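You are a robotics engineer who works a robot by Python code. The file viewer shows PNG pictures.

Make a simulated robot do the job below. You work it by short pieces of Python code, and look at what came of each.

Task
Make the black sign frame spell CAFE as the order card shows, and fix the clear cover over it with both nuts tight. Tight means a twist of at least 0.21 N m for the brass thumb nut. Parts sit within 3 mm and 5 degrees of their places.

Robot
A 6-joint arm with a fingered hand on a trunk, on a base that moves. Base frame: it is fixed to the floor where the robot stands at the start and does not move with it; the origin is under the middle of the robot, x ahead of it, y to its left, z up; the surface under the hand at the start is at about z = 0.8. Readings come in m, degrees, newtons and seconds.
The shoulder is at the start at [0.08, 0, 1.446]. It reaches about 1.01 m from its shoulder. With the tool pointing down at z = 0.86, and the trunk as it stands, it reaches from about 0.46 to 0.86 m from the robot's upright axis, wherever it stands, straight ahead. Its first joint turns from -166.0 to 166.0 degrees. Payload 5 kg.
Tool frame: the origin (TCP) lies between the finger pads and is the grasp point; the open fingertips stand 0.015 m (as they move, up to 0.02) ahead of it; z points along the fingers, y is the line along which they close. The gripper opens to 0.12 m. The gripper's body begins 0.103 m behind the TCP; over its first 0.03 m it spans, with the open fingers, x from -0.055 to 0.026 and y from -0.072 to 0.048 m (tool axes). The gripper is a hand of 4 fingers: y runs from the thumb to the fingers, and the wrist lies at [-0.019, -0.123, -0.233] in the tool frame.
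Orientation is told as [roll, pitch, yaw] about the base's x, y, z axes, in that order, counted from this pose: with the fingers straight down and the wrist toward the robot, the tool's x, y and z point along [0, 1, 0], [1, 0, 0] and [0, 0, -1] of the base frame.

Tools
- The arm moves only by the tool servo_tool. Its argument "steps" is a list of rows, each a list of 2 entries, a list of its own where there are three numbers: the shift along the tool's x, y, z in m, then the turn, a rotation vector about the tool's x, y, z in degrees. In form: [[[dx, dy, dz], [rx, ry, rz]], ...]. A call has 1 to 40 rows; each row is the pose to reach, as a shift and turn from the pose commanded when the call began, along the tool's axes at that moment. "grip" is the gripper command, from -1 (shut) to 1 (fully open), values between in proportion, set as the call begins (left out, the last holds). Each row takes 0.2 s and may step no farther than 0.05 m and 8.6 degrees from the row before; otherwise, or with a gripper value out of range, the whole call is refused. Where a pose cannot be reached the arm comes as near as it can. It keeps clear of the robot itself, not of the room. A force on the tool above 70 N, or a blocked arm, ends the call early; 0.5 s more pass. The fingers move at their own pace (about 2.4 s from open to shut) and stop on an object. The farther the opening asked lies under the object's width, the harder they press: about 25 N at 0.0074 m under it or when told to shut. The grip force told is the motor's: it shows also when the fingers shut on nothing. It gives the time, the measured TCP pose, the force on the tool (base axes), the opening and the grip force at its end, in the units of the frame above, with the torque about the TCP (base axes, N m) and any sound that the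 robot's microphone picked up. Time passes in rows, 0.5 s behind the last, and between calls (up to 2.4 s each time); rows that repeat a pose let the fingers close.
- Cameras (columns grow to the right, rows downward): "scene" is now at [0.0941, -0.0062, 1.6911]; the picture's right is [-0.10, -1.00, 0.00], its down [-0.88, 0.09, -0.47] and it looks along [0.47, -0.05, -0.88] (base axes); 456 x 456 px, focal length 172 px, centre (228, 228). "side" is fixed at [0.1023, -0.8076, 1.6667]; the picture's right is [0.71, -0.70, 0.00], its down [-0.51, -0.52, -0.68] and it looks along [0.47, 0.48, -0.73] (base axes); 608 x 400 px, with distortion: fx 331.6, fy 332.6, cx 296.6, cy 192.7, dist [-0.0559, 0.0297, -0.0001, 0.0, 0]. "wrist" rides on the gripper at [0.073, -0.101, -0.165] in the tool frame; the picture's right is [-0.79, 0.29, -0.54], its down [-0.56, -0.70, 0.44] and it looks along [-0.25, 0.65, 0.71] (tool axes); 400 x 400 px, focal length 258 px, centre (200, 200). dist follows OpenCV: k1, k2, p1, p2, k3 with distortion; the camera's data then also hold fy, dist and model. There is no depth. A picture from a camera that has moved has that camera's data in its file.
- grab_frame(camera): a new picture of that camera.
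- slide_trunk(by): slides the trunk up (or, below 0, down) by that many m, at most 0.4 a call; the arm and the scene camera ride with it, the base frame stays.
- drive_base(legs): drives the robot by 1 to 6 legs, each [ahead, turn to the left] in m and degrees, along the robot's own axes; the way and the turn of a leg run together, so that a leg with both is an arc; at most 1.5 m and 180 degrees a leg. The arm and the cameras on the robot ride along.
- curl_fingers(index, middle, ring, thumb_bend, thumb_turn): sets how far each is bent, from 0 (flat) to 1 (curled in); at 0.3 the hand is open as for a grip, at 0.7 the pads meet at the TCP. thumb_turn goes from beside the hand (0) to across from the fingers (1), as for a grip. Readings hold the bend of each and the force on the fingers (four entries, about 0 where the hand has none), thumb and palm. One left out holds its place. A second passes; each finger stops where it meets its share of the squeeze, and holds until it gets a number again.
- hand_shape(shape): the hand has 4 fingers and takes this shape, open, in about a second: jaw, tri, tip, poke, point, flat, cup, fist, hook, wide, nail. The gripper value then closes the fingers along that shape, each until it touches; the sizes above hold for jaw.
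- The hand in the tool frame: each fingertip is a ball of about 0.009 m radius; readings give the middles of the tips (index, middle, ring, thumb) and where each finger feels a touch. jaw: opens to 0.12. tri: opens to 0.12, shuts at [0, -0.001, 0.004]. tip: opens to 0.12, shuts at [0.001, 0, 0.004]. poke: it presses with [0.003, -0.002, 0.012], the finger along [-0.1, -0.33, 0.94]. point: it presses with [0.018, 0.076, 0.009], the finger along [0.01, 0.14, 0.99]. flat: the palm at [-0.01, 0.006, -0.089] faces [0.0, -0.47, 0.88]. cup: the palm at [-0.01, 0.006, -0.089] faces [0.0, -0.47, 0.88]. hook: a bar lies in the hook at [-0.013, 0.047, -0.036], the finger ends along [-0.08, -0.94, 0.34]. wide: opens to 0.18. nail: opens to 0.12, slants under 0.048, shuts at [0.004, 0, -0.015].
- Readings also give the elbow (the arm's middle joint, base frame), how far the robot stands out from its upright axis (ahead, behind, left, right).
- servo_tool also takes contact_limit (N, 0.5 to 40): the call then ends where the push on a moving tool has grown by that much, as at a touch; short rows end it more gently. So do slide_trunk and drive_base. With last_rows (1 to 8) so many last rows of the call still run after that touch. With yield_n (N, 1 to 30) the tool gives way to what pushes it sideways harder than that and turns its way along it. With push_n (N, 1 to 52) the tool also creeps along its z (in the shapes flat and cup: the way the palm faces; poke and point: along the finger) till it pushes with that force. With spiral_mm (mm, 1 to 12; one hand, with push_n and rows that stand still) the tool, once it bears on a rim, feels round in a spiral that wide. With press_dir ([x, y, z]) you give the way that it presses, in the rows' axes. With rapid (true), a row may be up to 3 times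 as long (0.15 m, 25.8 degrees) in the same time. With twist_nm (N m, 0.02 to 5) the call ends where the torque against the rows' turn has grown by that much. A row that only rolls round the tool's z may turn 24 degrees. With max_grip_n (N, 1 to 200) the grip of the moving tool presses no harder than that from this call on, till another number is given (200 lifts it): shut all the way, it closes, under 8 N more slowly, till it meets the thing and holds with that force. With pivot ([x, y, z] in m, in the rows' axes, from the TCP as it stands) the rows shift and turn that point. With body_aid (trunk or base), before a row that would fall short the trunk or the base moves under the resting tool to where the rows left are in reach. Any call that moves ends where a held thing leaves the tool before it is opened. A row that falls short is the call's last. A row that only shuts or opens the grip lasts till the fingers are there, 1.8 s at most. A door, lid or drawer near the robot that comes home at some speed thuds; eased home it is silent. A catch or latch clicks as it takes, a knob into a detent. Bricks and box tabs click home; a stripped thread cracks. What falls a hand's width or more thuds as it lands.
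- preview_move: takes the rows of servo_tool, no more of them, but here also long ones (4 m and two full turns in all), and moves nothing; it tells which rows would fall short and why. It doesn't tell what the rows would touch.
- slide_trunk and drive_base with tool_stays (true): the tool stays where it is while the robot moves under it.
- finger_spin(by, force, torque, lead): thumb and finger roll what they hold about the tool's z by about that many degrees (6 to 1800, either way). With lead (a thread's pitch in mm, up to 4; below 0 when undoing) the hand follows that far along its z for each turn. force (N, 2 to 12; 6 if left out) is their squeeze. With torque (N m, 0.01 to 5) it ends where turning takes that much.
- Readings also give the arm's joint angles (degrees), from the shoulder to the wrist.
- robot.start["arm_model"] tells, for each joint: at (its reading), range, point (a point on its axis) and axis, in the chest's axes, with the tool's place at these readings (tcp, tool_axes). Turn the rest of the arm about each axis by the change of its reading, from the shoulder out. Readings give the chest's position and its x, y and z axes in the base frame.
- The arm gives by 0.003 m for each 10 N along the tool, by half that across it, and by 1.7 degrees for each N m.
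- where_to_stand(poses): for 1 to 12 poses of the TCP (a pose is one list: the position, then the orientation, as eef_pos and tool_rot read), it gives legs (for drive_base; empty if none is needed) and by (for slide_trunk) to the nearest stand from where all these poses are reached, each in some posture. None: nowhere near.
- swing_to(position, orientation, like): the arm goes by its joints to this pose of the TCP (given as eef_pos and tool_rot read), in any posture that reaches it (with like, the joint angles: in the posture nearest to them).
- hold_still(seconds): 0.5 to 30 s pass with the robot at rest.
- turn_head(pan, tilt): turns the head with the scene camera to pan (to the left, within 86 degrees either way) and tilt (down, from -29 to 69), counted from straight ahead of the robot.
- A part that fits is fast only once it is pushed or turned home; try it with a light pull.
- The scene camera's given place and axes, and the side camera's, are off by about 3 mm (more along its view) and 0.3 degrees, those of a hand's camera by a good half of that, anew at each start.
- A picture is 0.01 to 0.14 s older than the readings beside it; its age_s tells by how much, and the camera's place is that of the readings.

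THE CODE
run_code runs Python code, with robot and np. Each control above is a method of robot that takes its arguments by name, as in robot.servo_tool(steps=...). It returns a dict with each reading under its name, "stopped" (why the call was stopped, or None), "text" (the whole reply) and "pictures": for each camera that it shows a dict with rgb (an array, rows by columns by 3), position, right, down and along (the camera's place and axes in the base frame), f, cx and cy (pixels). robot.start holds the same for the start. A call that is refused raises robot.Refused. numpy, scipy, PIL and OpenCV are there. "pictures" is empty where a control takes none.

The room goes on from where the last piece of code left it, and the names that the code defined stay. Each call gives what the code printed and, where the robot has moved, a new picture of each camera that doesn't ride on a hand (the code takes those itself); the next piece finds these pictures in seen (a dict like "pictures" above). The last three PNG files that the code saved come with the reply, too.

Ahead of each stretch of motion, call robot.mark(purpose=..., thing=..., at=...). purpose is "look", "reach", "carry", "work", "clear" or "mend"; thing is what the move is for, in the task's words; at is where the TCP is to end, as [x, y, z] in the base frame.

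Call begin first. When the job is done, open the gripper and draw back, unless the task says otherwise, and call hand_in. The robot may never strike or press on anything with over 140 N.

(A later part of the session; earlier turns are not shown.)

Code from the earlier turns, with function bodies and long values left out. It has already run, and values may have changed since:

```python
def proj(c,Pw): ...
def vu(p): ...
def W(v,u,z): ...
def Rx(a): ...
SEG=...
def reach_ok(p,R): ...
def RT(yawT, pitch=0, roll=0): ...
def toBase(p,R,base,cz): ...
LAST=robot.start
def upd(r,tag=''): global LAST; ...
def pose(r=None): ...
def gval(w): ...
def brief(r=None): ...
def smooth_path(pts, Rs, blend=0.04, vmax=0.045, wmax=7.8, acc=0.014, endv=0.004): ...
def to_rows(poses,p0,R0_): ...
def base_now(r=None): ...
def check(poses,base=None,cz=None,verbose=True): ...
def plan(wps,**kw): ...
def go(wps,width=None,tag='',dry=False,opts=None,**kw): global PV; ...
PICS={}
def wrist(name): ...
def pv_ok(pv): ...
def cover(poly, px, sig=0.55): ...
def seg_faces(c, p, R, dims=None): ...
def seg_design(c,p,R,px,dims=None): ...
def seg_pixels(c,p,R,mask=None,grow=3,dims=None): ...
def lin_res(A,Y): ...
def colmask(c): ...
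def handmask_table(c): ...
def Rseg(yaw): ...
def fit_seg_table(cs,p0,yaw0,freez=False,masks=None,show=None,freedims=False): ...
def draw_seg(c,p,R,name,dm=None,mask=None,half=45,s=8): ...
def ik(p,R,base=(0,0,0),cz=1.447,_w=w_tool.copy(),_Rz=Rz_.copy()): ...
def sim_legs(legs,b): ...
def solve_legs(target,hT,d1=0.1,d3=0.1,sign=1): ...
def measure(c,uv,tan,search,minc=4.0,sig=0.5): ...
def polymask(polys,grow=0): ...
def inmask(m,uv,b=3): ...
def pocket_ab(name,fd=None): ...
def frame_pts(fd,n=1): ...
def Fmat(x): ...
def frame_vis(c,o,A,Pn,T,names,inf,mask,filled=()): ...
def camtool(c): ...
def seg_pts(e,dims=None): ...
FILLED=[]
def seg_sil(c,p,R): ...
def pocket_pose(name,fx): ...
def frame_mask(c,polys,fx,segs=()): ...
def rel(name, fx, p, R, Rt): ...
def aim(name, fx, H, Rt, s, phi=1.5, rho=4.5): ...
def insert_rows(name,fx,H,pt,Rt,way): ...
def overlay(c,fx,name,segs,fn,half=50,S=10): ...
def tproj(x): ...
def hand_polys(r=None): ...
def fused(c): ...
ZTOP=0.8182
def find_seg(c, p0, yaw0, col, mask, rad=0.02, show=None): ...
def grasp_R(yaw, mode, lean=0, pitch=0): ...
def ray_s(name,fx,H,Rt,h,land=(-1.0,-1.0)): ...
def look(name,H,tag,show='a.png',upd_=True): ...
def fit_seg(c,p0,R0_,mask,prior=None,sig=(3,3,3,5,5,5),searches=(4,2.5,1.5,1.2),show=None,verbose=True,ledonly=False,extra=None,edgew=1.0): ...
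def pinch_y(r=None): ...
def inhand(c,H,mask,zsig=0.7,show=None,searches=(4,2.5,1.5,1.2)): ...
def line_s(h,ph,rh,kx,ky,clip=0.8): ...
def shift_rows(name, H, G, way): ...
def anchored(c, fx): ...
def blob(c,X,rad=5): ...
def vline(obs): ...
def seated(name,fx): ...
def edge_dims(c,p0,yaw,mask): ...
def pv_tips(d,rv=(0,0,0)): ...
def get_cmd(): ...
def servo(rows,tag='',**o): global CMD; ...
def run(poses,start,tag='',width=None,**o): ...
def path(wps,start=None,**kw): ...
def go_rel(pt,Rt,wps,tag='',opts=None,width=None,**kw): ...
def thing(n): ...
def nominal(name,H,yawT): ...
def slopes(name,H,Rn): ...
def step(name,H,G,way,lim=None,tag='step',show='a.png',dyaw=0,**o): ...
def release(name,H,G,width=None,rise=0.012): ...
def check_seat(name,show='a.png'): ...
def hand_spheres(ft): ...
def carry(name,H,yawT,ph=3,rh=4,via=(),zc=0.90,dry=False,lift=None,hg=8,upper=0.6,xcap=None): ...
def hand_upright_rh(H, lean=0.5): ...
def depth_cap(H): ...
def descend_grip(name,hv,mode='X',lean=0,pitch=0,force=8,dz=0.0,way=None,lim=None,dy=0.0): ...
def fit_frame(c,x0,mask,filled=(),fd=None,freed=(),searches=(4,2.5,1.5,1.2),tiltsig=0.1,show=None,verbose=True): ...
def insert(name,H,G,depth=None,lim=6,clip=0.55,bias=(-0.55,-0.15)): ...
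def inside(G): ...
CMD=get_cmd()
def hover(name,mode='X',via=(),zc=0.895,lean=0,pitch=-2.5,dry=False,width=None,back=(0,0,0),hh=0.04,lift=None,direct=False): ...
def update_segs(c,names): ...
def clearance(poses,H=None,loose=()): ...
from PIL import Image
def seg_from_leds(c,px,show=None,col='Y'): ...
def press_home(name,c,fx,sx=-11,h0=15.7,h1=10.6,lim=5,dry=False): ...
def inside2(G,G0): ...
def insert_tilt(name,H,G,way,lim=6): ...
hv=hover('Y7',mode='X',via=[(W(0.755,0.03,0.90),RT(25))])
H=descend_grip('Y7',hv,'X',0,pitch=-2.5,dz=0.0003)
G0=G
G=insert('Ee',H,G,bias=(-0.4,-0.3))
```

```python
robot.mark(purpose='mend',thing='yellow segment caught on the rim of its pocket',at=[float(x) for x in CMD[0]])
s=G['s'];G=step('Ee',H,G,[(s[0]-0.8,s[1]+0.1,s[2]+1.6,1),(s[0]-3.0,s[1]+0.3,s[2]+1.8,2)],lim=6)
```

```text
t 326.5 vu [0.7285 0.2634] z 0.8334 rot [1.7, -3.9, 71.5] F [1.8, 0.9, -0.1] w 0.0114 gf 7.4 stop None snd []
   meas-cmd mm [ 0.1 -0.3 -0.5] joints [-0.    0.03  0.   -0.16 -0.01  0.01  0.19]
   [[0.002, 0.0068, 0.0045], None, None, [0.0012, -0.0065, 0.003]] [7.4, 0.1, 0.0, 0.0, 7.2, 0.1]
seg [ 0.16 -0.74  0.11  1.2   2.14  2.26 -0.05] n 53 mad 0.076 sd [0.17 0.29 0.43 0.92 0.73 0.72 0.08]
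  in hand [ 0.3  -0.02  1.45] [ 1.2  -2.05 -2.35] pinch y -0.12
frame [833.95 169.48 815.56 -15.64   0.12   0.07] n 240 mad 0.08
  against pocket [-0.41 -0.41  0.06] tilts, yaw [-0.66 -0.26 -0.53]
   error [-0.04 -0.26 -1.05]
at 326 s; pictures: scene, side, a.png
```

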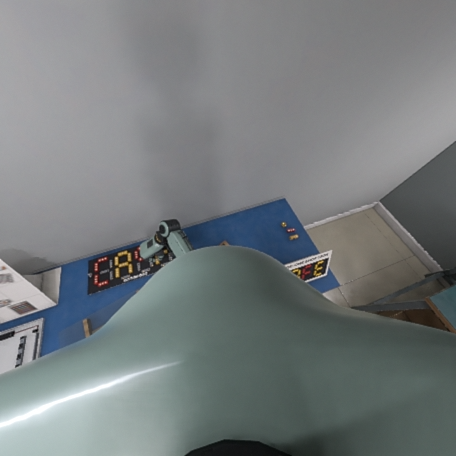

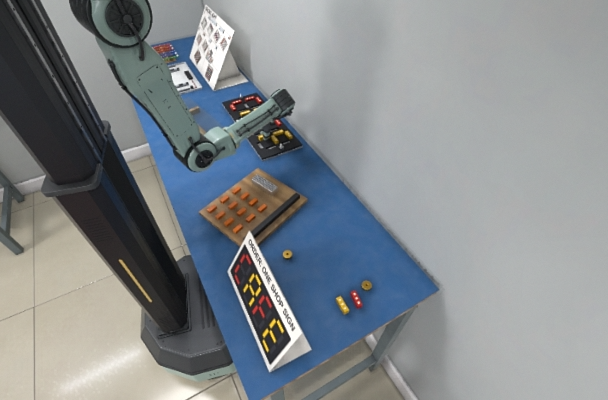

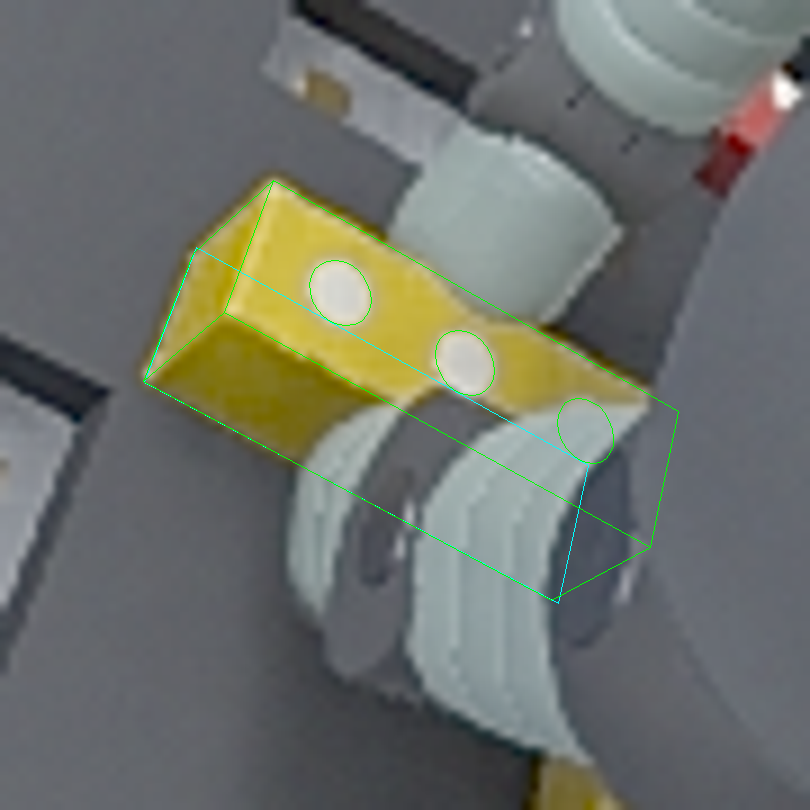

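```python
G0=G;G=step('Ee',H,G,[(0.0,-0.1,-2.0,2)],lim=6)
if inside2(G,G0):
    ok=release('Ee',H,G)
    if ok: SEG.pop('Y7',None)
print(FILLED)
```

```text
t 327.2 vu [0.7293 0.2637] z 0.8317 rot [1.7, -3.9, 71.5] F [0.1, -0.4, 1.3] w 0.0115 gf 8.1 stop None snd []
   meas-cmd mm [ 0.5 -0.4 -0.2] joints [-0.04  0.11  0.   -0.06 -0.02 -0.03  0.29]
   [[0.0019, 0.0075, 0.0036], None, None, [0.001, -0.0086, 0.005]] [7.2, 0.0, 0.0, 0.0, 9.7, 0.1]
seg [ 0.2  -0.84  0.02  2.02  1.85  2.13 -0.07] n 53 mad 0.076 sd [0.17 0.29 0.42 1.06 0.76 0.73 0.08]
  in hand [0.33 0.07 1.54] [ 2.02 -1.76 -2.21] pinch y -0.05
frame [834.03 168.77 816.73 -15.59   0.1    0.11] n 243 mad 0.078
  against pocket [-0.09  0.34 -1.29] tilts, yaw [-0.38  0.59 -0.63]
   error [-0.09  0.44  0.71]
  trailing end height -1.44 tilt grew 0.29
t 329.3 vu [0.7284 0.2642] z 0.8439 rot [1.7, -3.9, 71.5] F [-0.3, 1.2, -0.2] w 0.0212 gf 0.1 stop None snd []
   meas-cmd mm [-0.3  0.3  0. ] joints [-0.17 -0.01  0.   -0.06 -0.05  0.16  0.34]
   [0.0007, 0.0203, 0.0048] [0.0005, -0.0211, 0.0033]
frame [832.49 168.89 816.13 -15.57   0.08   0.08] n 236 mad 0.082
seg [-0.39  0.24 -0.08  0.06  0.24 -0.11 -0.09] n 18 mad 0.047 sd [0.18 0.26 0.46 2.67 1.33 0.47 0.09]
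  seated? True offset [-0.39  0.24 -0.08] [ 0.1  0.2 -0.1]
['Cd', 'Cf', 'Ca', 'Ce', 'Fa', 'Aa', 'Ea', 'Ff', 'Fg', 'Ef', 'Eg', 'Af', 'Ab', 'Ag', 'Ac', 'Ae', 'Ee']
at 329 s; pictures: scene, side, a.png
```

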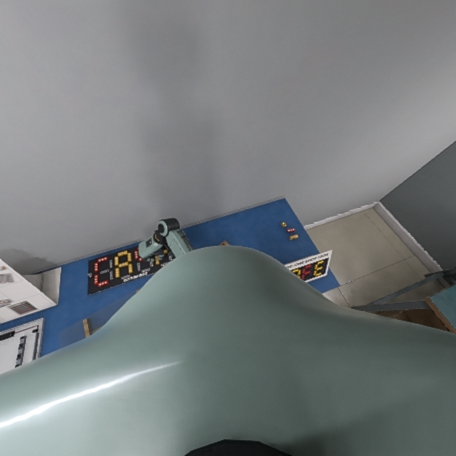

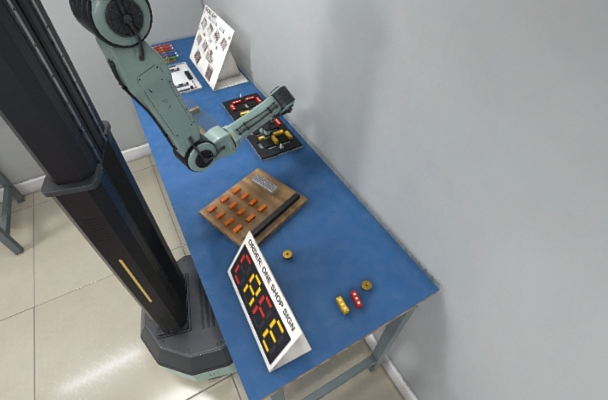

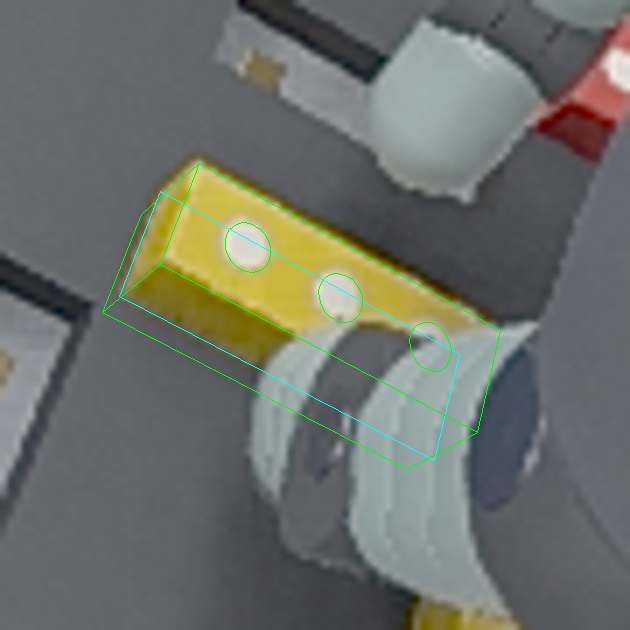

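```python
for k in ('hoverY7','preY7','hoverY6','preY9'):
    cc=PICS[k];print(k,[np.round(proj(cc,[SEG[n][0],SEG[n][1],ZTOP])) for n in ('Y8','R8')])
print(vu(np.array([*SEG['Y8'][:2],0])),vu(np.array([*SEG['R8'][:2],0])),SEG['Y8'],SEG['R8'])
for pt_ in (-2.5,):
    poses=hover('Y8',mode='X',via=[(W(0.75,-0.05,0.90),RT(30)),(W(0.69,-0.38,0.90),RT(5))],pitch=pt_,dry=True,width=0.026)
```

```text
hoverY7 [array([284., 560.]), array([288., 472.])]
preY7 [array([335., 599.]), array([331., 491.])]
hoverY6 [array([ 36., 764.]), array([119., 588.])]
preY9 [array([ 78., 210.]), array([ 26., 151.])]
[ 0.6056 -0.4782] [ 0.6475 -0.4834] (np.float64(0.4584658357363461), np.float64(-0.6206119962839537), np.float64(-18.564855379333736)) (np.float64(0.4974984804053447), np.float64(-0.636696229929616), np.float64(-25.9423519489133))
  clearance mm {'seg': 57.0, 'stud': 42.8, 'wall': 69.6, 'card': 19.0}
rows 23 j1 -29.0 61.0 j6max 94.0 j4 77.0 116.0 rho 0.343 0.524 front rho 0.343 dmax 0.635
every row is in reach
fingertips at the last pose, as now bent (base frame): [[0.478, -0.626, 0.855], [0.448, -0.629, 0.918], [0.438, -0.648, 0.926], [0.439, -0.614, 0.856]]
at 329 s; pictures: scene, side
```

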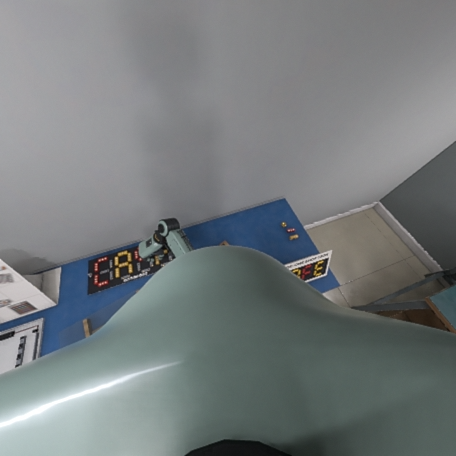

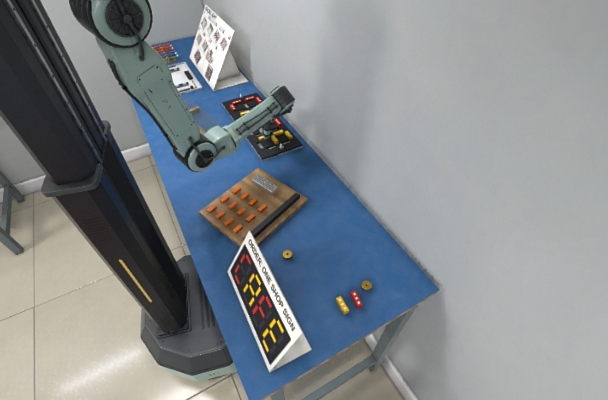

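```python
hv=hover('Y8',mode='X',via=[(W(0.75,-0.05,0.90),RT(30)),(W(0.69,-0.38,0.90),RT(5))],width=0.025)
print(LAST['fingertips'])
update_segs(hv[0],['R8'])
Image.fromarray(hv[0]['rgb']).resize((800,800),Image.LANCZOS).save('w.png')
```

```text
clearance mm {'seg': 57.0, 'stud': 42.8, 'wall': 69.6, 'card': 19.0}
rows 23 j1 -29.0 61.0 j6max 94.0 j4 77.0 116.0 rho 0.343 0.524 front rho 0.343 dmax 0.635
t 334.4 vu [ 0.6077 -0.4765] z 0.8612 rot [0.2, -2.6, -18.6] F [0.9, 0.0, 0.2] w 0.0246 gf 0.1 stop None snd []
   meas-cmd mm [2.5 1.  1.4] joints [-0.16 -0.22  0.    0.6   0.09 -0.11  0.35]
seg [ 2.94  0.29  0.13  0.02 -0.02 -0.16 -0.1 ] n 60 mad 0.09 sd [0.14 0.2  0.38 0.1  0.1  0.41 0.09]
  found [ 0.4586 -0.6202  0.8183] -18.7 moved by [0.2 0.4] -0.2
[[0.0008, 0.0218, 0.0046], [-0.0116, -0.004, -0.0565], [-0.0328, -0.0079, -0.0652], [-0.0004, -0.0228, 0.003]]
seg [ 0.12  1.53  0.05  0.   -0.   -1.65 -0.09] n 76 mad 0.091 sd [0.15 0.28 0.38 0.1  0.1  0.34 0.08]
R8 [ 0.4982 -0.6365  0.8182] -26.1 shift [0.7 0.2] frame ab [-866.1 -106.9]
at 334 s; pictures: scene, side, b.png, w.png
```

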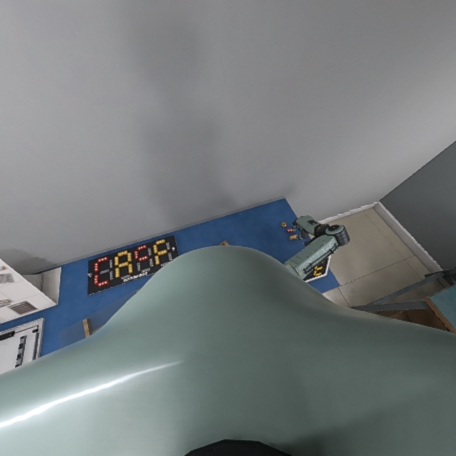

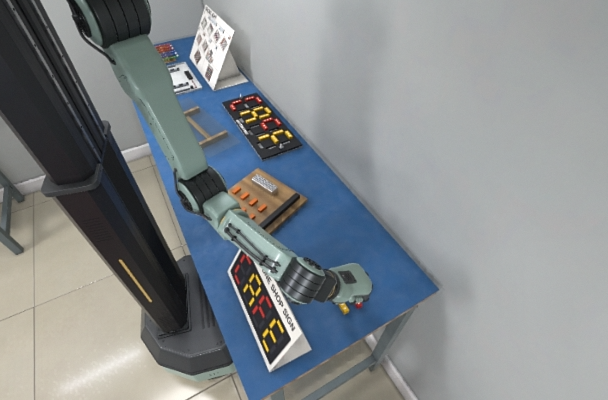

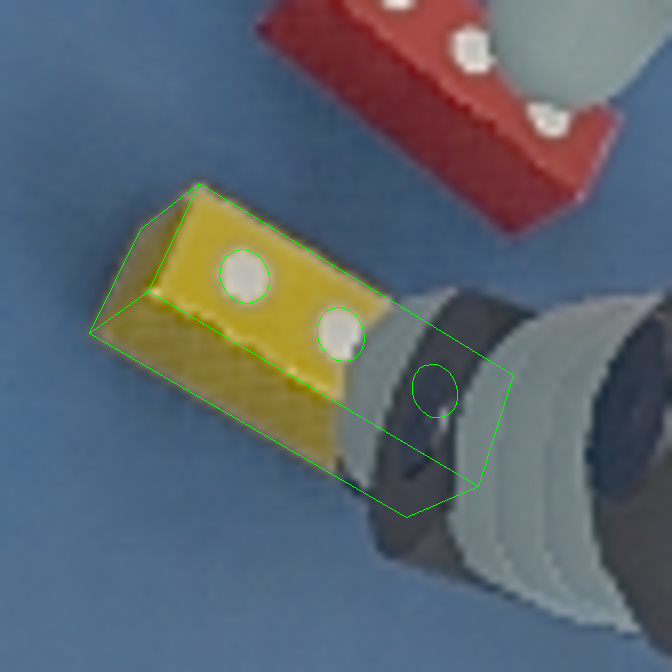

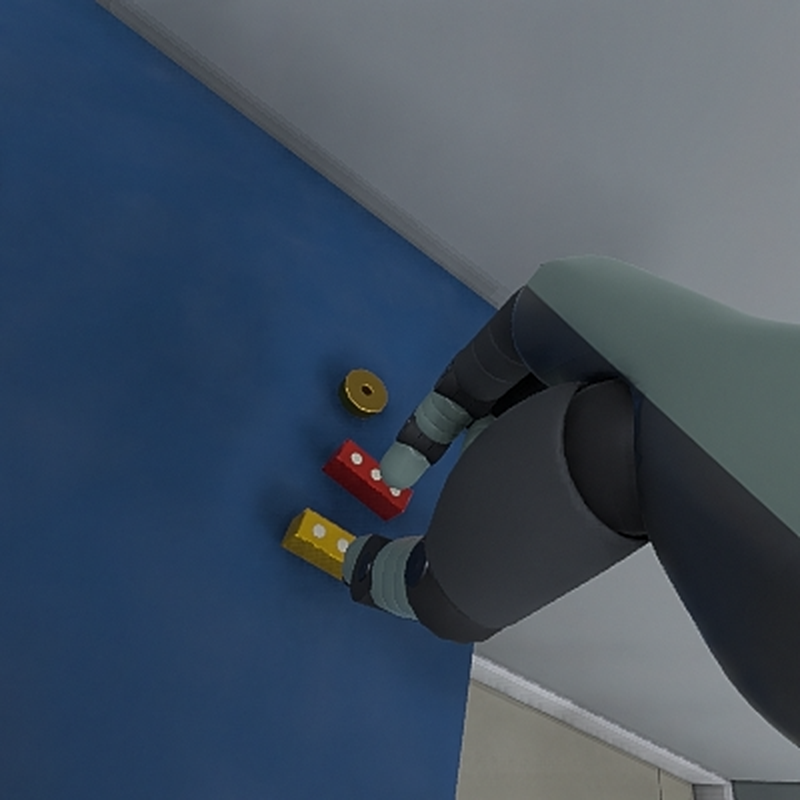

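```python
H=descend_grip('Y8',hv,'X',0,pitch=-2.5,dz=-0.0002,dy=0.0003)
print(depth_cap(H),hand_upright_rh(H))
viaC=[(W(0.68,-0.38,0.905),RT(-2)),(W(0.745,-0.02,0.90),RT(0))]
poses=carry('Ed',H,0,ph=2.0,rh=0.5,via=viaC,dry=True)
```

```text
rows 5 j1 61.0 61.0 j6max 84.0 j4 70.0 76.0 rho 0.522 0.523 front rho None dmax 0.657
t 335.7 vu [ 0.6022 -0.4806] z 0.8202 rot [0.2, -2.6, -18.6] F [0.1, 1.0, 0.0] w 0.0246 gf 0.0 stop None snd []
   meas-cmd mm [ 0.2  0.5 -0.2] joints [ 0.01  0.11  0.   -0.27  0.14  0.02 -0.21]
seg [ 0.04  0.85 -0.51  0.01 -0.02  0.17 -0.12] n 80 mad 0.081 sd [0.22 0.39 0.57 0.15 0.15 0.35 0.06]
  before closing: in tool [3.07 1.4  1.39] fused z 0.8197 cmd z 0.82
t 336.8 vu [ 0.6022 -0.4805] z 0.8204 rot [0.1, -2.6, -18.6] F [1.0, -0.2, -0.4] w 0.0103 gf 8.0 stop None snd []
   meas-cmd mm [0.2 0.6 0. ] joints [ 0.01  0.1   0.   -0.15  0.14  0.01 -0.2 ]
   [0.0019, 0.0117, 0.0048] [-0.0002, -0.0167, 0.0026] [[0.0021, 0.0048, 0.0056], None, None, [0.001, -0.0092, 0.0032]] [5.5, 0.1, 0.1, 0.0, 5.6, 0.0]
seg [-0.38  0.67 -0.3  -9.19 -1.39  3.04 -0.13] n 60 mad 0.132 sd [0.18 0.33 0.49 1.11 0.81 0.64 0.08]
  in hand [ 2.69 -3.12  1.84] [-9.19  1.49 -3.  ] pinch y -2.44
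-1.8803256209243349 -8.690135606884274
  clearance mm {'seg': 4.1, 'stud': 16.0, 'wall': 100.8, 'card': 24.8}
rows 26 j1 -53.0 61.0 j6max 90.0 j4 72.0 126.0 rho 0.277 0.525 front rho 0.277 dmax 0.652
every row is in reach
fingertips at the last pose, as now bent (base frame): [[0.744, 0.039, 0.834], [0.732, 0.028, 0.898], [0.723, 0.009, 0.908], [0.716, 0.046, 0.839]]
at 337 s; pictures: scene, side, a.png
```

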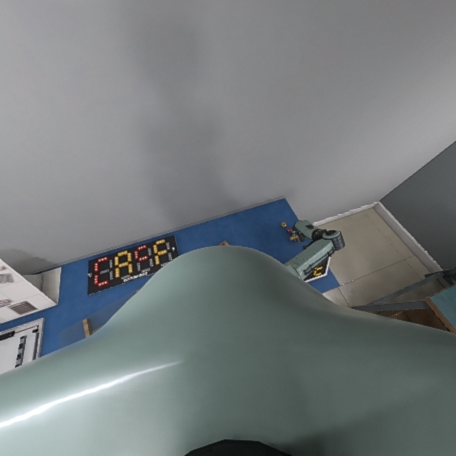

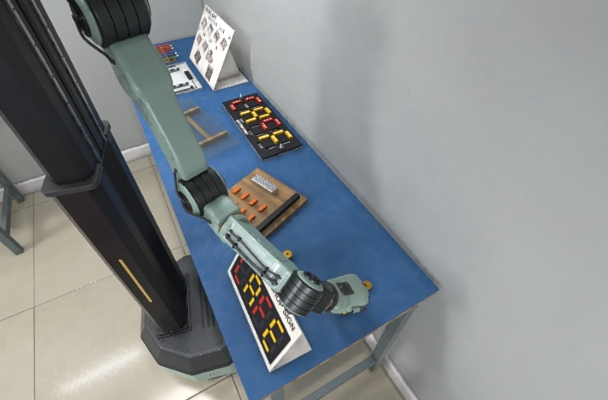

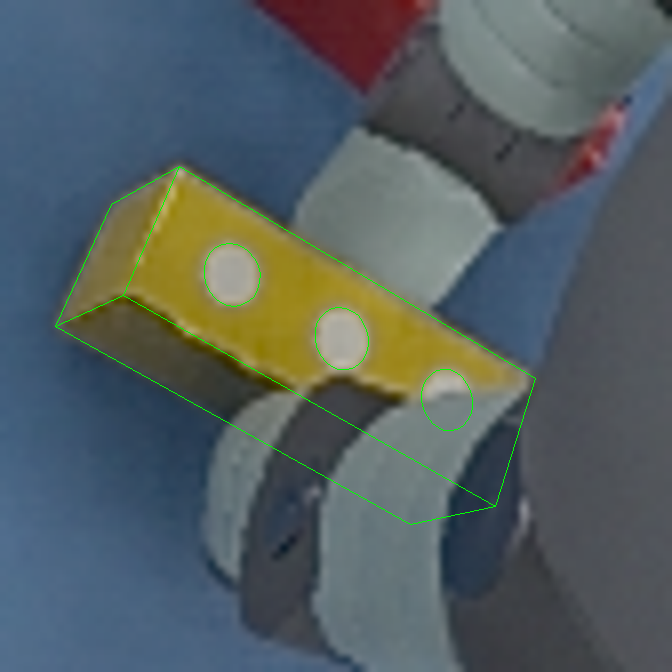

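```python
G=carry('Ed',H,0,ph=2.0,rh=-3.5,via=viaC)
print(depth_cap(H))
```

```text
clearance mm {'seg': 4.0, 'stud': 19.4, 'wall': 102.2, 'card': 24.9}
rows 26 j1 -55.0 61.0 j6max 90.0 j4 72.0 126.0 rho 0.27 0.525 front rho 0.27 dmax 0.652
t 342.3 vu [0.6928 0.2311] z 0.8411 rot [0.4, 3.1, -18.5] F [-0.2, 0.3, -0.1] w 0.009 gf 8.0 stop None snd []
   meas-cmd mm [-1.8 -1.   0. ] joints [-0.38 -0.14  0.    0.01 -0.44 -0.25  0.36]
  wanted [-3.16 -3.33  8.  ] slopes 0.38 0.46
seg [-0.54 -0.53 -0.49 -4.3   0.06  3.87 -0.06] n 56 mad 0.109 sd [0.17 0.31 0.46 0.82 0.74 0.7  0.08]
  in hand [ 2.52 -1.93  2.08] [-4.29  0.1  -3.88] pinch y -1.43
frame [834.47 168.66 816.52 -15.66   0.02  -0.01] n 116 mad 0.049
  against pocket [-2.8  -4.22  6.29] tilts, yaw [0.46 1.33 0.86]
-0.908113181395439
at 342 s; pictures: scene, side, a.png
```

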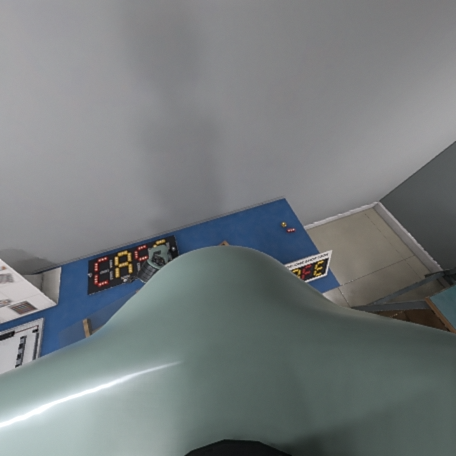

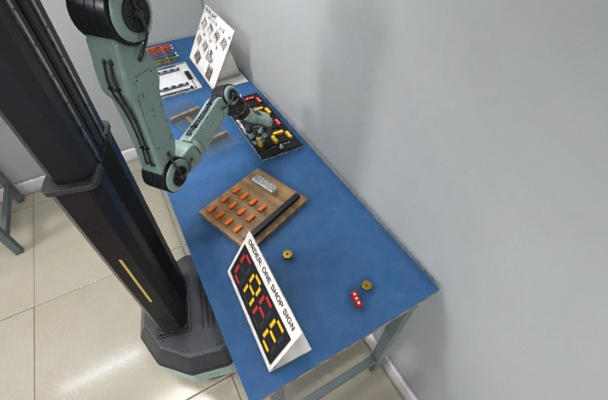

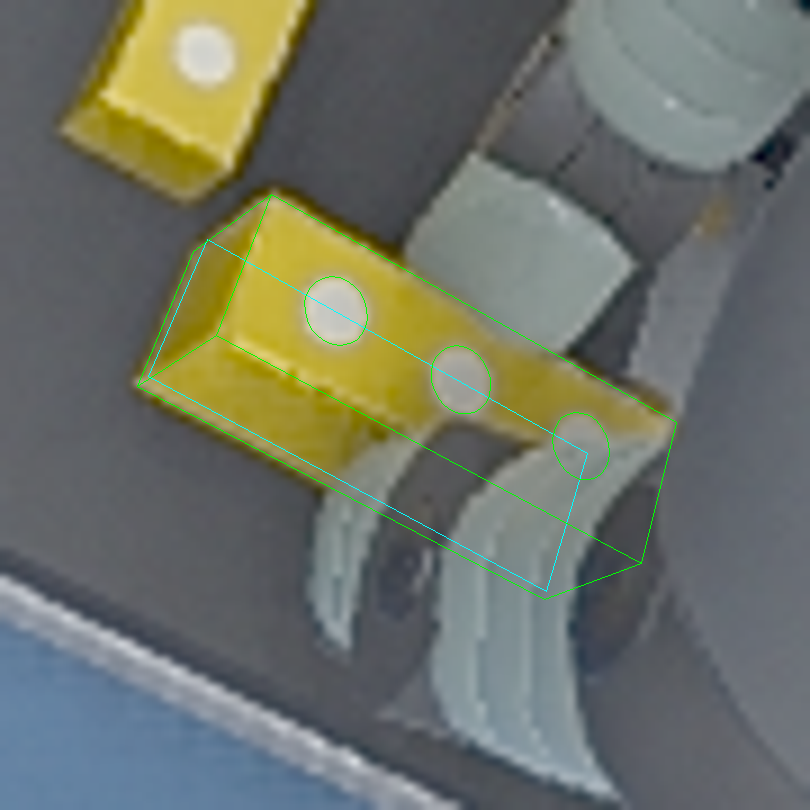

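```python
def two_step(name,H,G,x=-0.15,y=0.0,width=None):
    G=step(name,H,G,[(x-0.8,y-0.8,3.1,2)],lim=6,tag='mid')
    if np.abs(G['s'][:2]).max()>3 or G['s'][2]<1.0: print('check');return G,False
    d=float(np.clip(depth_cap(H)-0.6,-2.0,-0.9));G0=G
    G=step(name,H,G,[(x-0.2,y-0.15,min(1.4,G['s'][2]-0.8),1),(x,y,d,2)],lim=6,tag='in')
    if inside2(G,G0):
        ok=release(name,H,G,width=width)
        if ok: SEG.pop(H['name'],None)
        return G,ok
    return G,False
G,ok=two_step('Ed',H,G)
print(FILLED)
```

```text
t 343.0 vu [0.6977 0.2305] z 0.8397 rot [0.5, 3.1, -18.5] F [0.6, 0.3, 0.2] w 0.009 gf 7.5 stop None snd []
   meas-cmd mm [-0.  -0.1  1.8] joints [-0.29  0.03  0.    0.08 -0.36 -0.36  0.22]
   [[0.0021, 0.006, 0.006], None, None, [0.0003, -0.0077, 0.0039]] [7.3, 0.0, 0.1, 0.0, 7.2, 0.0]
seg [-0.56 -0.56 -0.54 -4.49 -0.14  3.92 -0.07] n 56 mad 0.118 sd [0.17 0.31 0.46 0.8  0.74 0.71 0.08]
  in hand [ 2.51 -1.91  2.14] [-4.48  0.3  -3.93] pinch y -1.36
frame [834.45 167.82 816.07 -15.57   0.03  -0.01] n 120 mad 0.05
  against pocket [-1.45  0.43  4.61] tilts, yaw [0.68 1.11 0.87]
   error [-0.5   1.23  1.51]
t 344.0 vu [0.6974 0.2283] z 0.8336 rot [0.5, 3.0, -18.5] F [0.0, 0.6, 3.4] w 0.009 gf 7.9 stop None snd []
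   meas-cmd mm [-0.2 -1.1  1.9] joints [-0.22  0.12  0.    0.04 -0.43 -0.19  0.15]
   [[0.0034, 0.0084, 0.0075], None, None, [-0.0004, -0.0095, 0.0028]] [10.1, 0.0, 0.1, 0.0, 7.8, 0.0]
seg [-0.64 -0.35 -0.82 -4.28  0.03  3.1  -0.02] n 56 mad 0.104 sd [0.18 0.31 0.46 0.8  0.85 0.71 0.08]
  in hand [ 2.42 -2.13  2.41] [-4.27  0.1  -3.11] pinch y -1.5
frame [834.36 168.31 816.8  -15.73   0.04  -0.02] n 123 mad 0.059
  against pocket [ 0.1   0.81 -2.33] tilts, yaw [0.52 1.16 0.09]
   error [ 0.25  0.81 -0.76]
  trailing end height -2.13 tilt grew -0.16
t 346.0 vu [0.6975 0.2295] z 0.8439 rot [0.5, 3.0, -18.5] F [0.5, -0.5, -0.1] w 0.0216 gf 0.1 stop None snd []
   meas-cmd mm [0.2 0.1 0.2] joints [-0.31  0.15  0.   -0.22 -0.4  -0.09  0.31]
   [0.0002, 0.0198, 0.0048] [-0.0005, -0.0204, 0.0038]
frame [834.01 169.21 816.69 -15.64   0.03  -0.01] n 129 mad 0.05
seg [-0.21  0.16 -0.11 -0.44 -0.08  0.03 -0.08] n 20 mad 0.062 sd [0.2  0.24 0.54 2.73 1.47 0.46 0.08]
  seated? True offset [-0.21  0.16 -0.11] [-0.4 -0.1  0. ]
['Cd', 'Cf', 'Ca', 'Ce', 'Fa', 'Aa', 'Ea', 'Ff', 'Fg', 'Ef', 'Eg', 'Af', 'Ab', 'Ag', 'Ac', 'Ae', 'Ee', 'Ed']
at 346 s; pictures: scene, side, a.png
```

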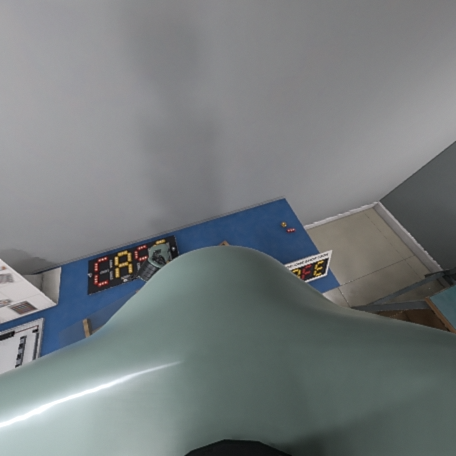

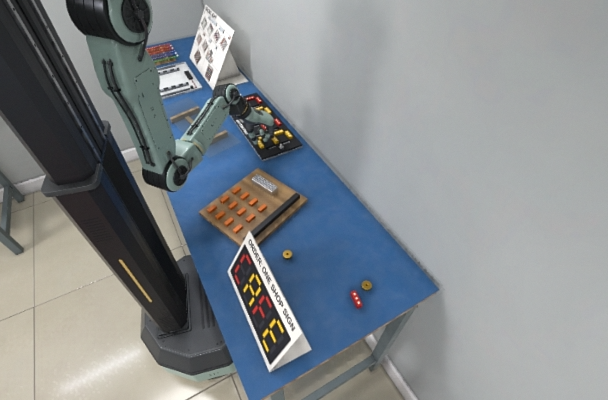

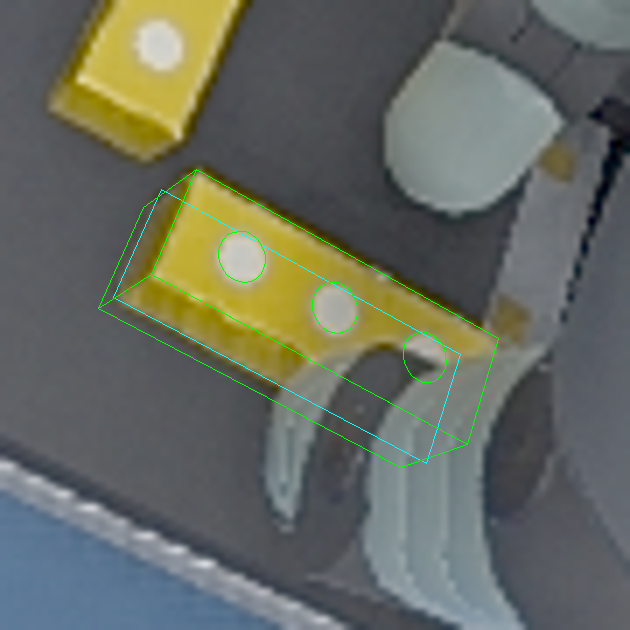

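```python
hv=hover('R8',mode='X',via=[(W(0.745,-0.02,0.90),RT(0)),(W(0.70,-0.38,0.90),RT(-8))],width=0.028)
print(LAST['fingertips'])
Image.fromarray(hv[0]['rgb']).resize((800,800),Image.LANCZOS).save('w.png')
```

```text
clearance mm {'seg': 68.2, 'stud': 46.3, 'wall': 98.7, 'card': 39.6}
rows 21 j1 -52.0 56.0 j6max 85.0 j4 77.0 125.0 rho 0.276 0.524 front rho 0.276 dmax 0.635
t 350.6 vu [ 0.6477 -0.4826] z 0.8602 rot [0.0, -2.3, -26.0] F [0.4, -0.2, 0.3] w 0.0258 gf 0.1 stop None snd []
   meas-cmd mm [-0.3  0.5  0.4] joints [-0.03 -0.08  0.    0.19 -0.15 -0.19  0.01]
seg [ 1.66  0.39 -0.17 -0.01  0.   -1.39 -0.01] n 63 mad 0.086 sd [0.15 0.21 0.38 0.1  0.1  0.45 0.08]
  found [ 0.4975 -0.6363  0.818 ] -26.0 moved by [-0.7  0.2] 0.1
[[0.0005, 0.0228, 0.0049], [-0.0114, -0.0042, -0.055], [-0.0331, -0.0079, -0.0659], [-0.0001, -0.0242, 0.0044]]
at 351 s; pictures: scene, side, b.png, w.png
```

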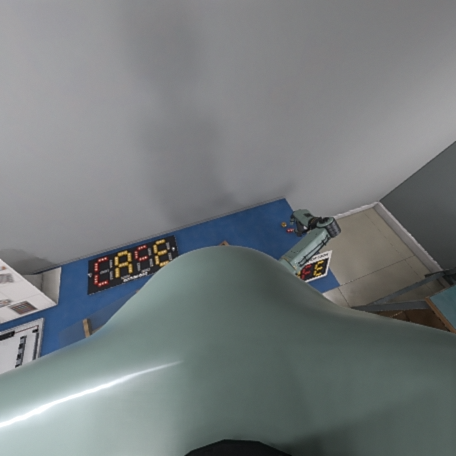

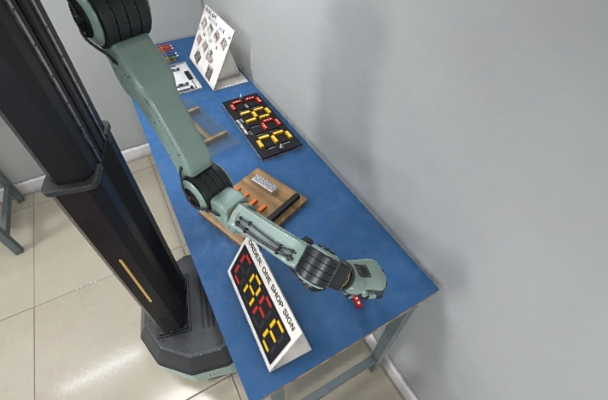

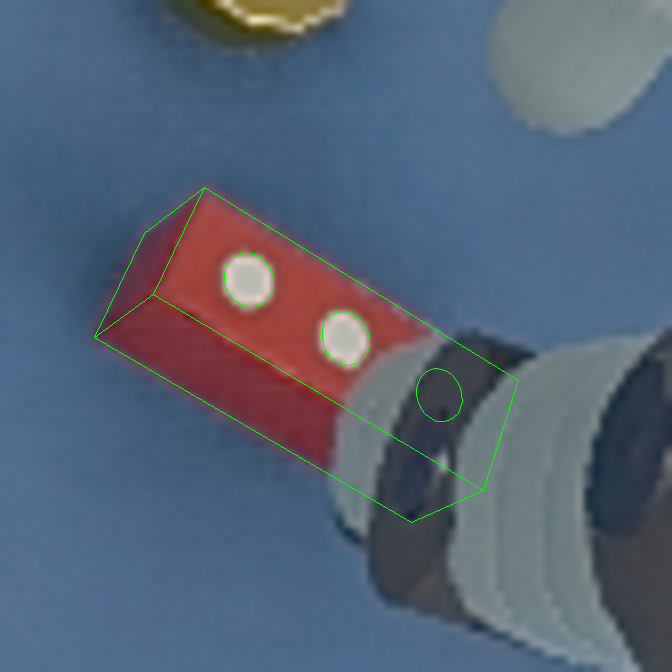

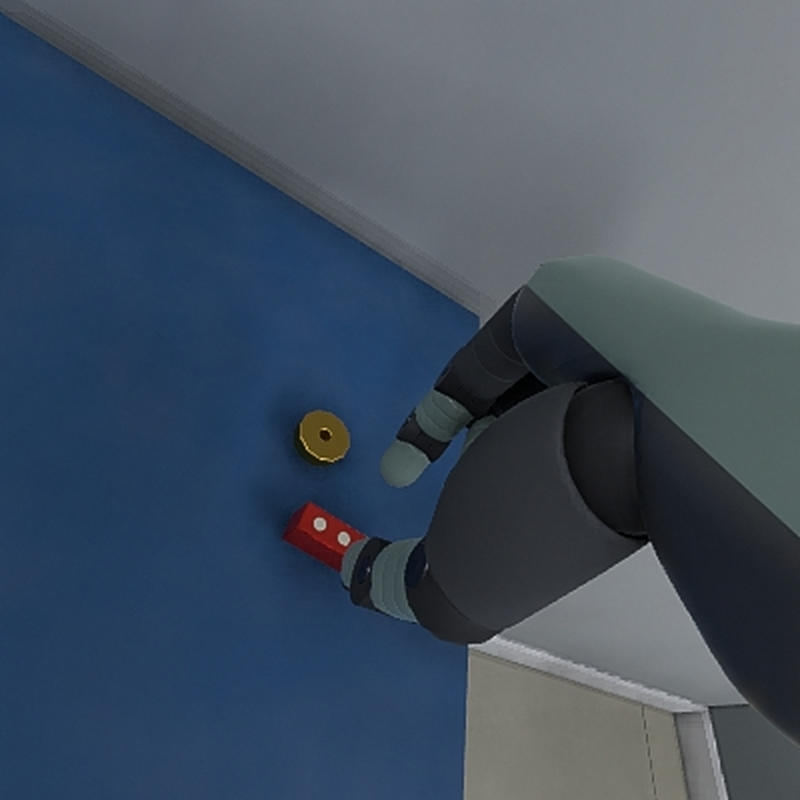

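```python
H=descend_grip('R8',hv,'X',0,pitch=-2.5,dz=-0.0001,dy=-0.0008)
print(depth_cap(H),hand_upright_rh(H))
viaC=[(W(0.70,-0.38,0.905),RT(-5)),(W(0.75,0.0,0.90),RT(40))]
poses=carry('Fe',H,90,ph=2.0,rh=0.5,via=viaC,dry=True)
```

```text
rows 5 j1 56.0 56.0 j6max 77.0 j4 70.0 76.0 rho 0.523 0.524 front rho 0.523 dmax 0.658
t 352.0 vu [ 0.6488 -0.4841] z 0.8205 rot [-0.1, -2.3, -26.0] F [0.6, -0.1, 0.7] w 0.0258 gf 0.0 stop None snd []
   meas-cmd mm [ 1.4  0.3 -0. ] joints [-0.17 -0.11  0.    0.29 -0.3  -0.11  0.37]
seg [-0.76 -0.5   0.28  0.01  0.01 -0.11 -0.  ] n 69 mad 0.084 sd [0.27 0.44 0.66 0.15 0.15 0.42 0.07]
  before closing: in tool [-0.17 -1.6   3.48] fused z 0.8212 cmd z 0.8201
t 353.5 vu [ 0.6487 -0.484 ] z 0.8203 rot [-0.1, -2.3, -26.0] F [0.0, 0.7, 0.3] w 0.0102 gf 8.1 stop None snd []
   meas-cmd mm [ 1.3  0.4 -0.2] joints [-0.18 -0.09  0.    0.36 -0.3  -0.1   0.37]
   [0.002, 0.0122, 0.0049] [0.0, -0.0164, 0.0027] [[0.0019, 0.0061, 0.0051], None, None, [0.0013, -0.0079, 0.0044]] [6.8, 0.0, 0.0, 0.1, 6.8, 0.1]
seg [ 0.21 -0.11  0.03  2.32  0.35  3.48  0.05] n 51 mad 0.134 sd [0.19 0.29 0.43 1.13 1.09 0.93 0.08]
  in hand [ 0.03 -1.53  2.8 ] [ 2.31 -0.2  -3.49] pinch y -1.64
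-2.8851591377164234 2.8131640129524635
  clearance mm {'seg': 4.3, 'stud': 36.9, 'wall': 70.4, 'card': 49.5}
rows 28 j1 -41.0 56.0 j6max 92.0 j4 72.0 116.0 rho 0.345 0.526 front rho 0.345 dmax 0.652
every row is in reach
fingertips at the last pose, as now bent (base frame): [[0.797, 0.17, 0.838], [0.805, 0.145, 0.903], [0.825, 0.134, 0.912], [0.79, 0.143, 0.838]]
at 354 s; pictures: scene, side, a.png
```

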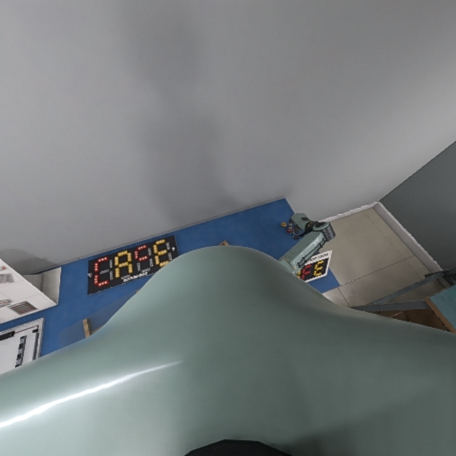

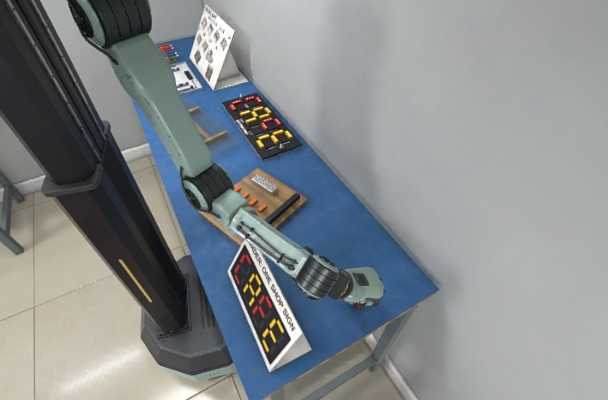

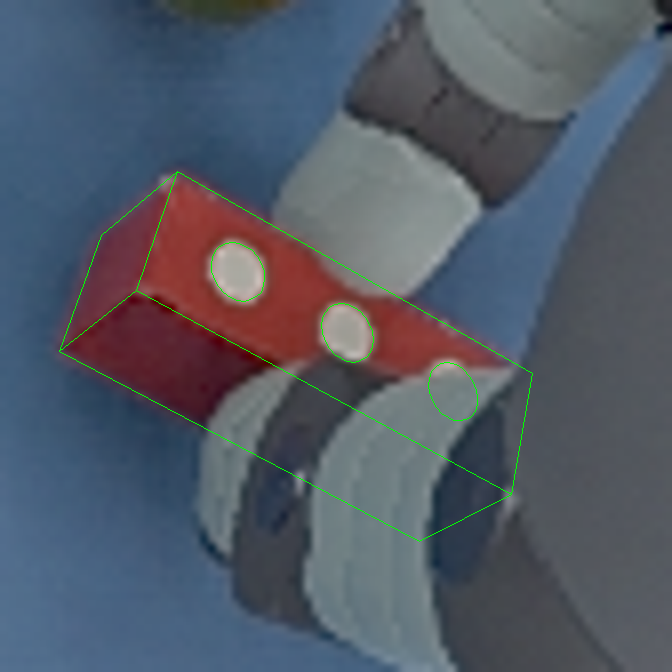

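```python
G=carry('Fe',H,90,ph=2.0,rh=1.0,via=viaC)
print(depth_cap(H))
```

```text
clearance mm {'seg': 4.2, 'stud': 36.9, 'wall': 70.3, 'card': 49.5}
rows 28 j1 -41.0 56.0 j6max 92.0 j4 72.0 116.0 rho 0.345 0.526 front rho 0.345 dmax 0.652
t 359.6 vu [0.7266 0.3624] z 0.8403 rot [2.3, -3.5, 70.8] F [0.0, 0.8, -0.4] w 0.0086 gf 8.2 stop None snd []
   meas-cmd mm [ 0.6  0.3 -2.1] joints [-0.16  0.09  0.   -0.32 -0.17  0.19 -0.1 ]
  wanted [-3.12 -4.28  8.  ] slopes 0.4 0.59
seg [ 0.93 -0.09 -0.01  0.98 -1.6   1.19  0.02] n 48 mad 0.115 sd [0.17 0.29 0.44 1.11 0.75 0.81 0.09]
  in hand [ 0.75 -1.54  2.84] [ 0.98  1.65 -1.12] pinch y -1.48
frame [834.63 168.16 816.51 -15.65   0.12   0.08] n 188 mad 0.082
  against pocket [-5.54 -2.99  6.22] tilts, yaw [ 3.83 -0.02 -2.2 ]
-2.789820812096007
at 360 s; pictures: scene, side, a.png
```

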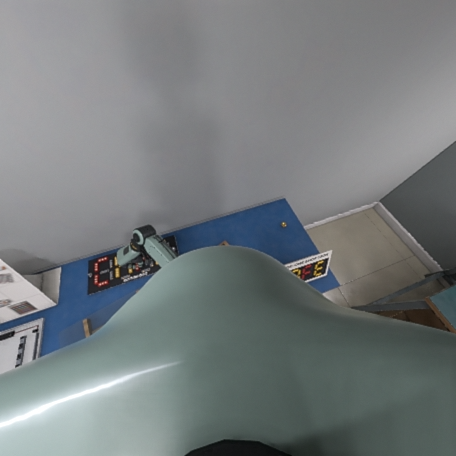

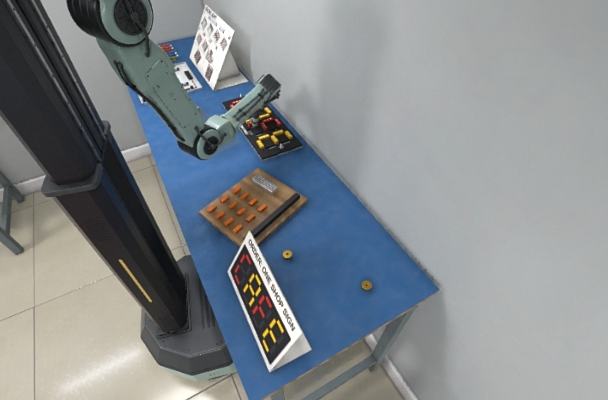

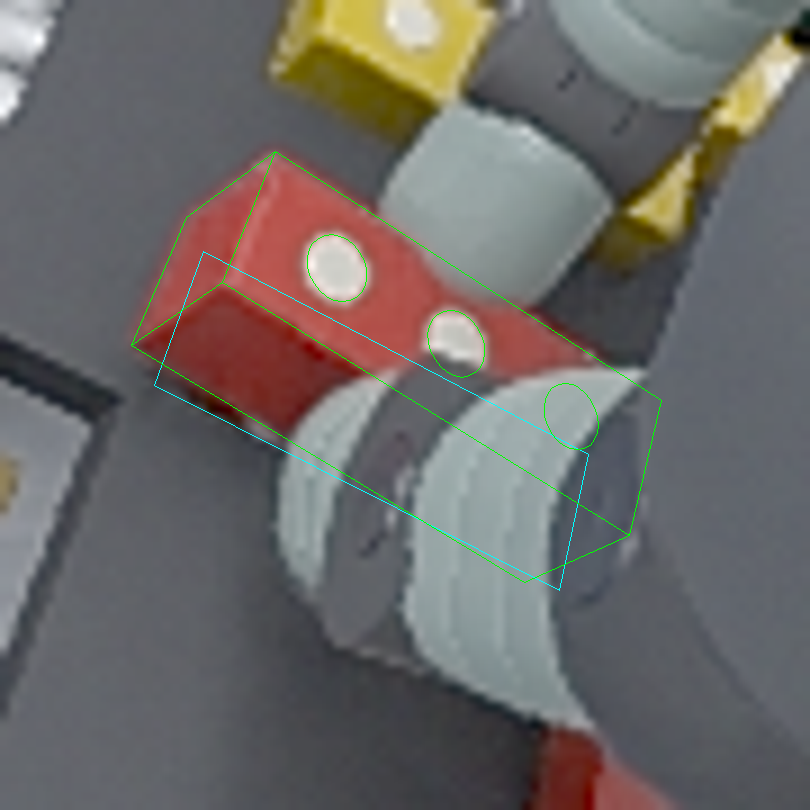

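```python
G=insert_tilt('Fe',H,G,[(-1.4,-1.0,3.7,2.2,0.3,3)])
```

```text
t 360.7 vu [0.7288 0.3641] z 0.8385 rot [0.5, -3.3, 73.0] F [-0.1, 0.7, -0.6] w 0.0086 gf 7.2 stop None snd []
   meas-cmd mm [-0.9  0.3 -1.4] joints [-0.02 -0.08  0.   -0.07  0.    0.21 -0.14]
   [[0.0033, 0.006, 0.0055], None, None, [0.0014, -0.008, 0.0039]] [6.8, 0.0, 0.0, 0.0, 6.8, 0.1]
seg [ 0.84 -0.21 -0.12  0.71 -1.1   1.04  0.02] n 47 mad 0.116 sd [0.17 0.29 0.44 1.07 0.83 0.81 0.09]
  in hand [ 0.67 -1.43  2.95] [ 0.71  1.15 -0.99] pinch y -1.32
frame [834.78 168.76 816.29 -15.68   0.09   0.09] n 182 mad 0.086
  against pocket [-1.3  -1.45  3.93] tilts, yaw [ 1.72 -0.05 -0.17]
   error [ 0.1  -0.45  0.23]
at 361 s; pictures: scene, side, a.png
```

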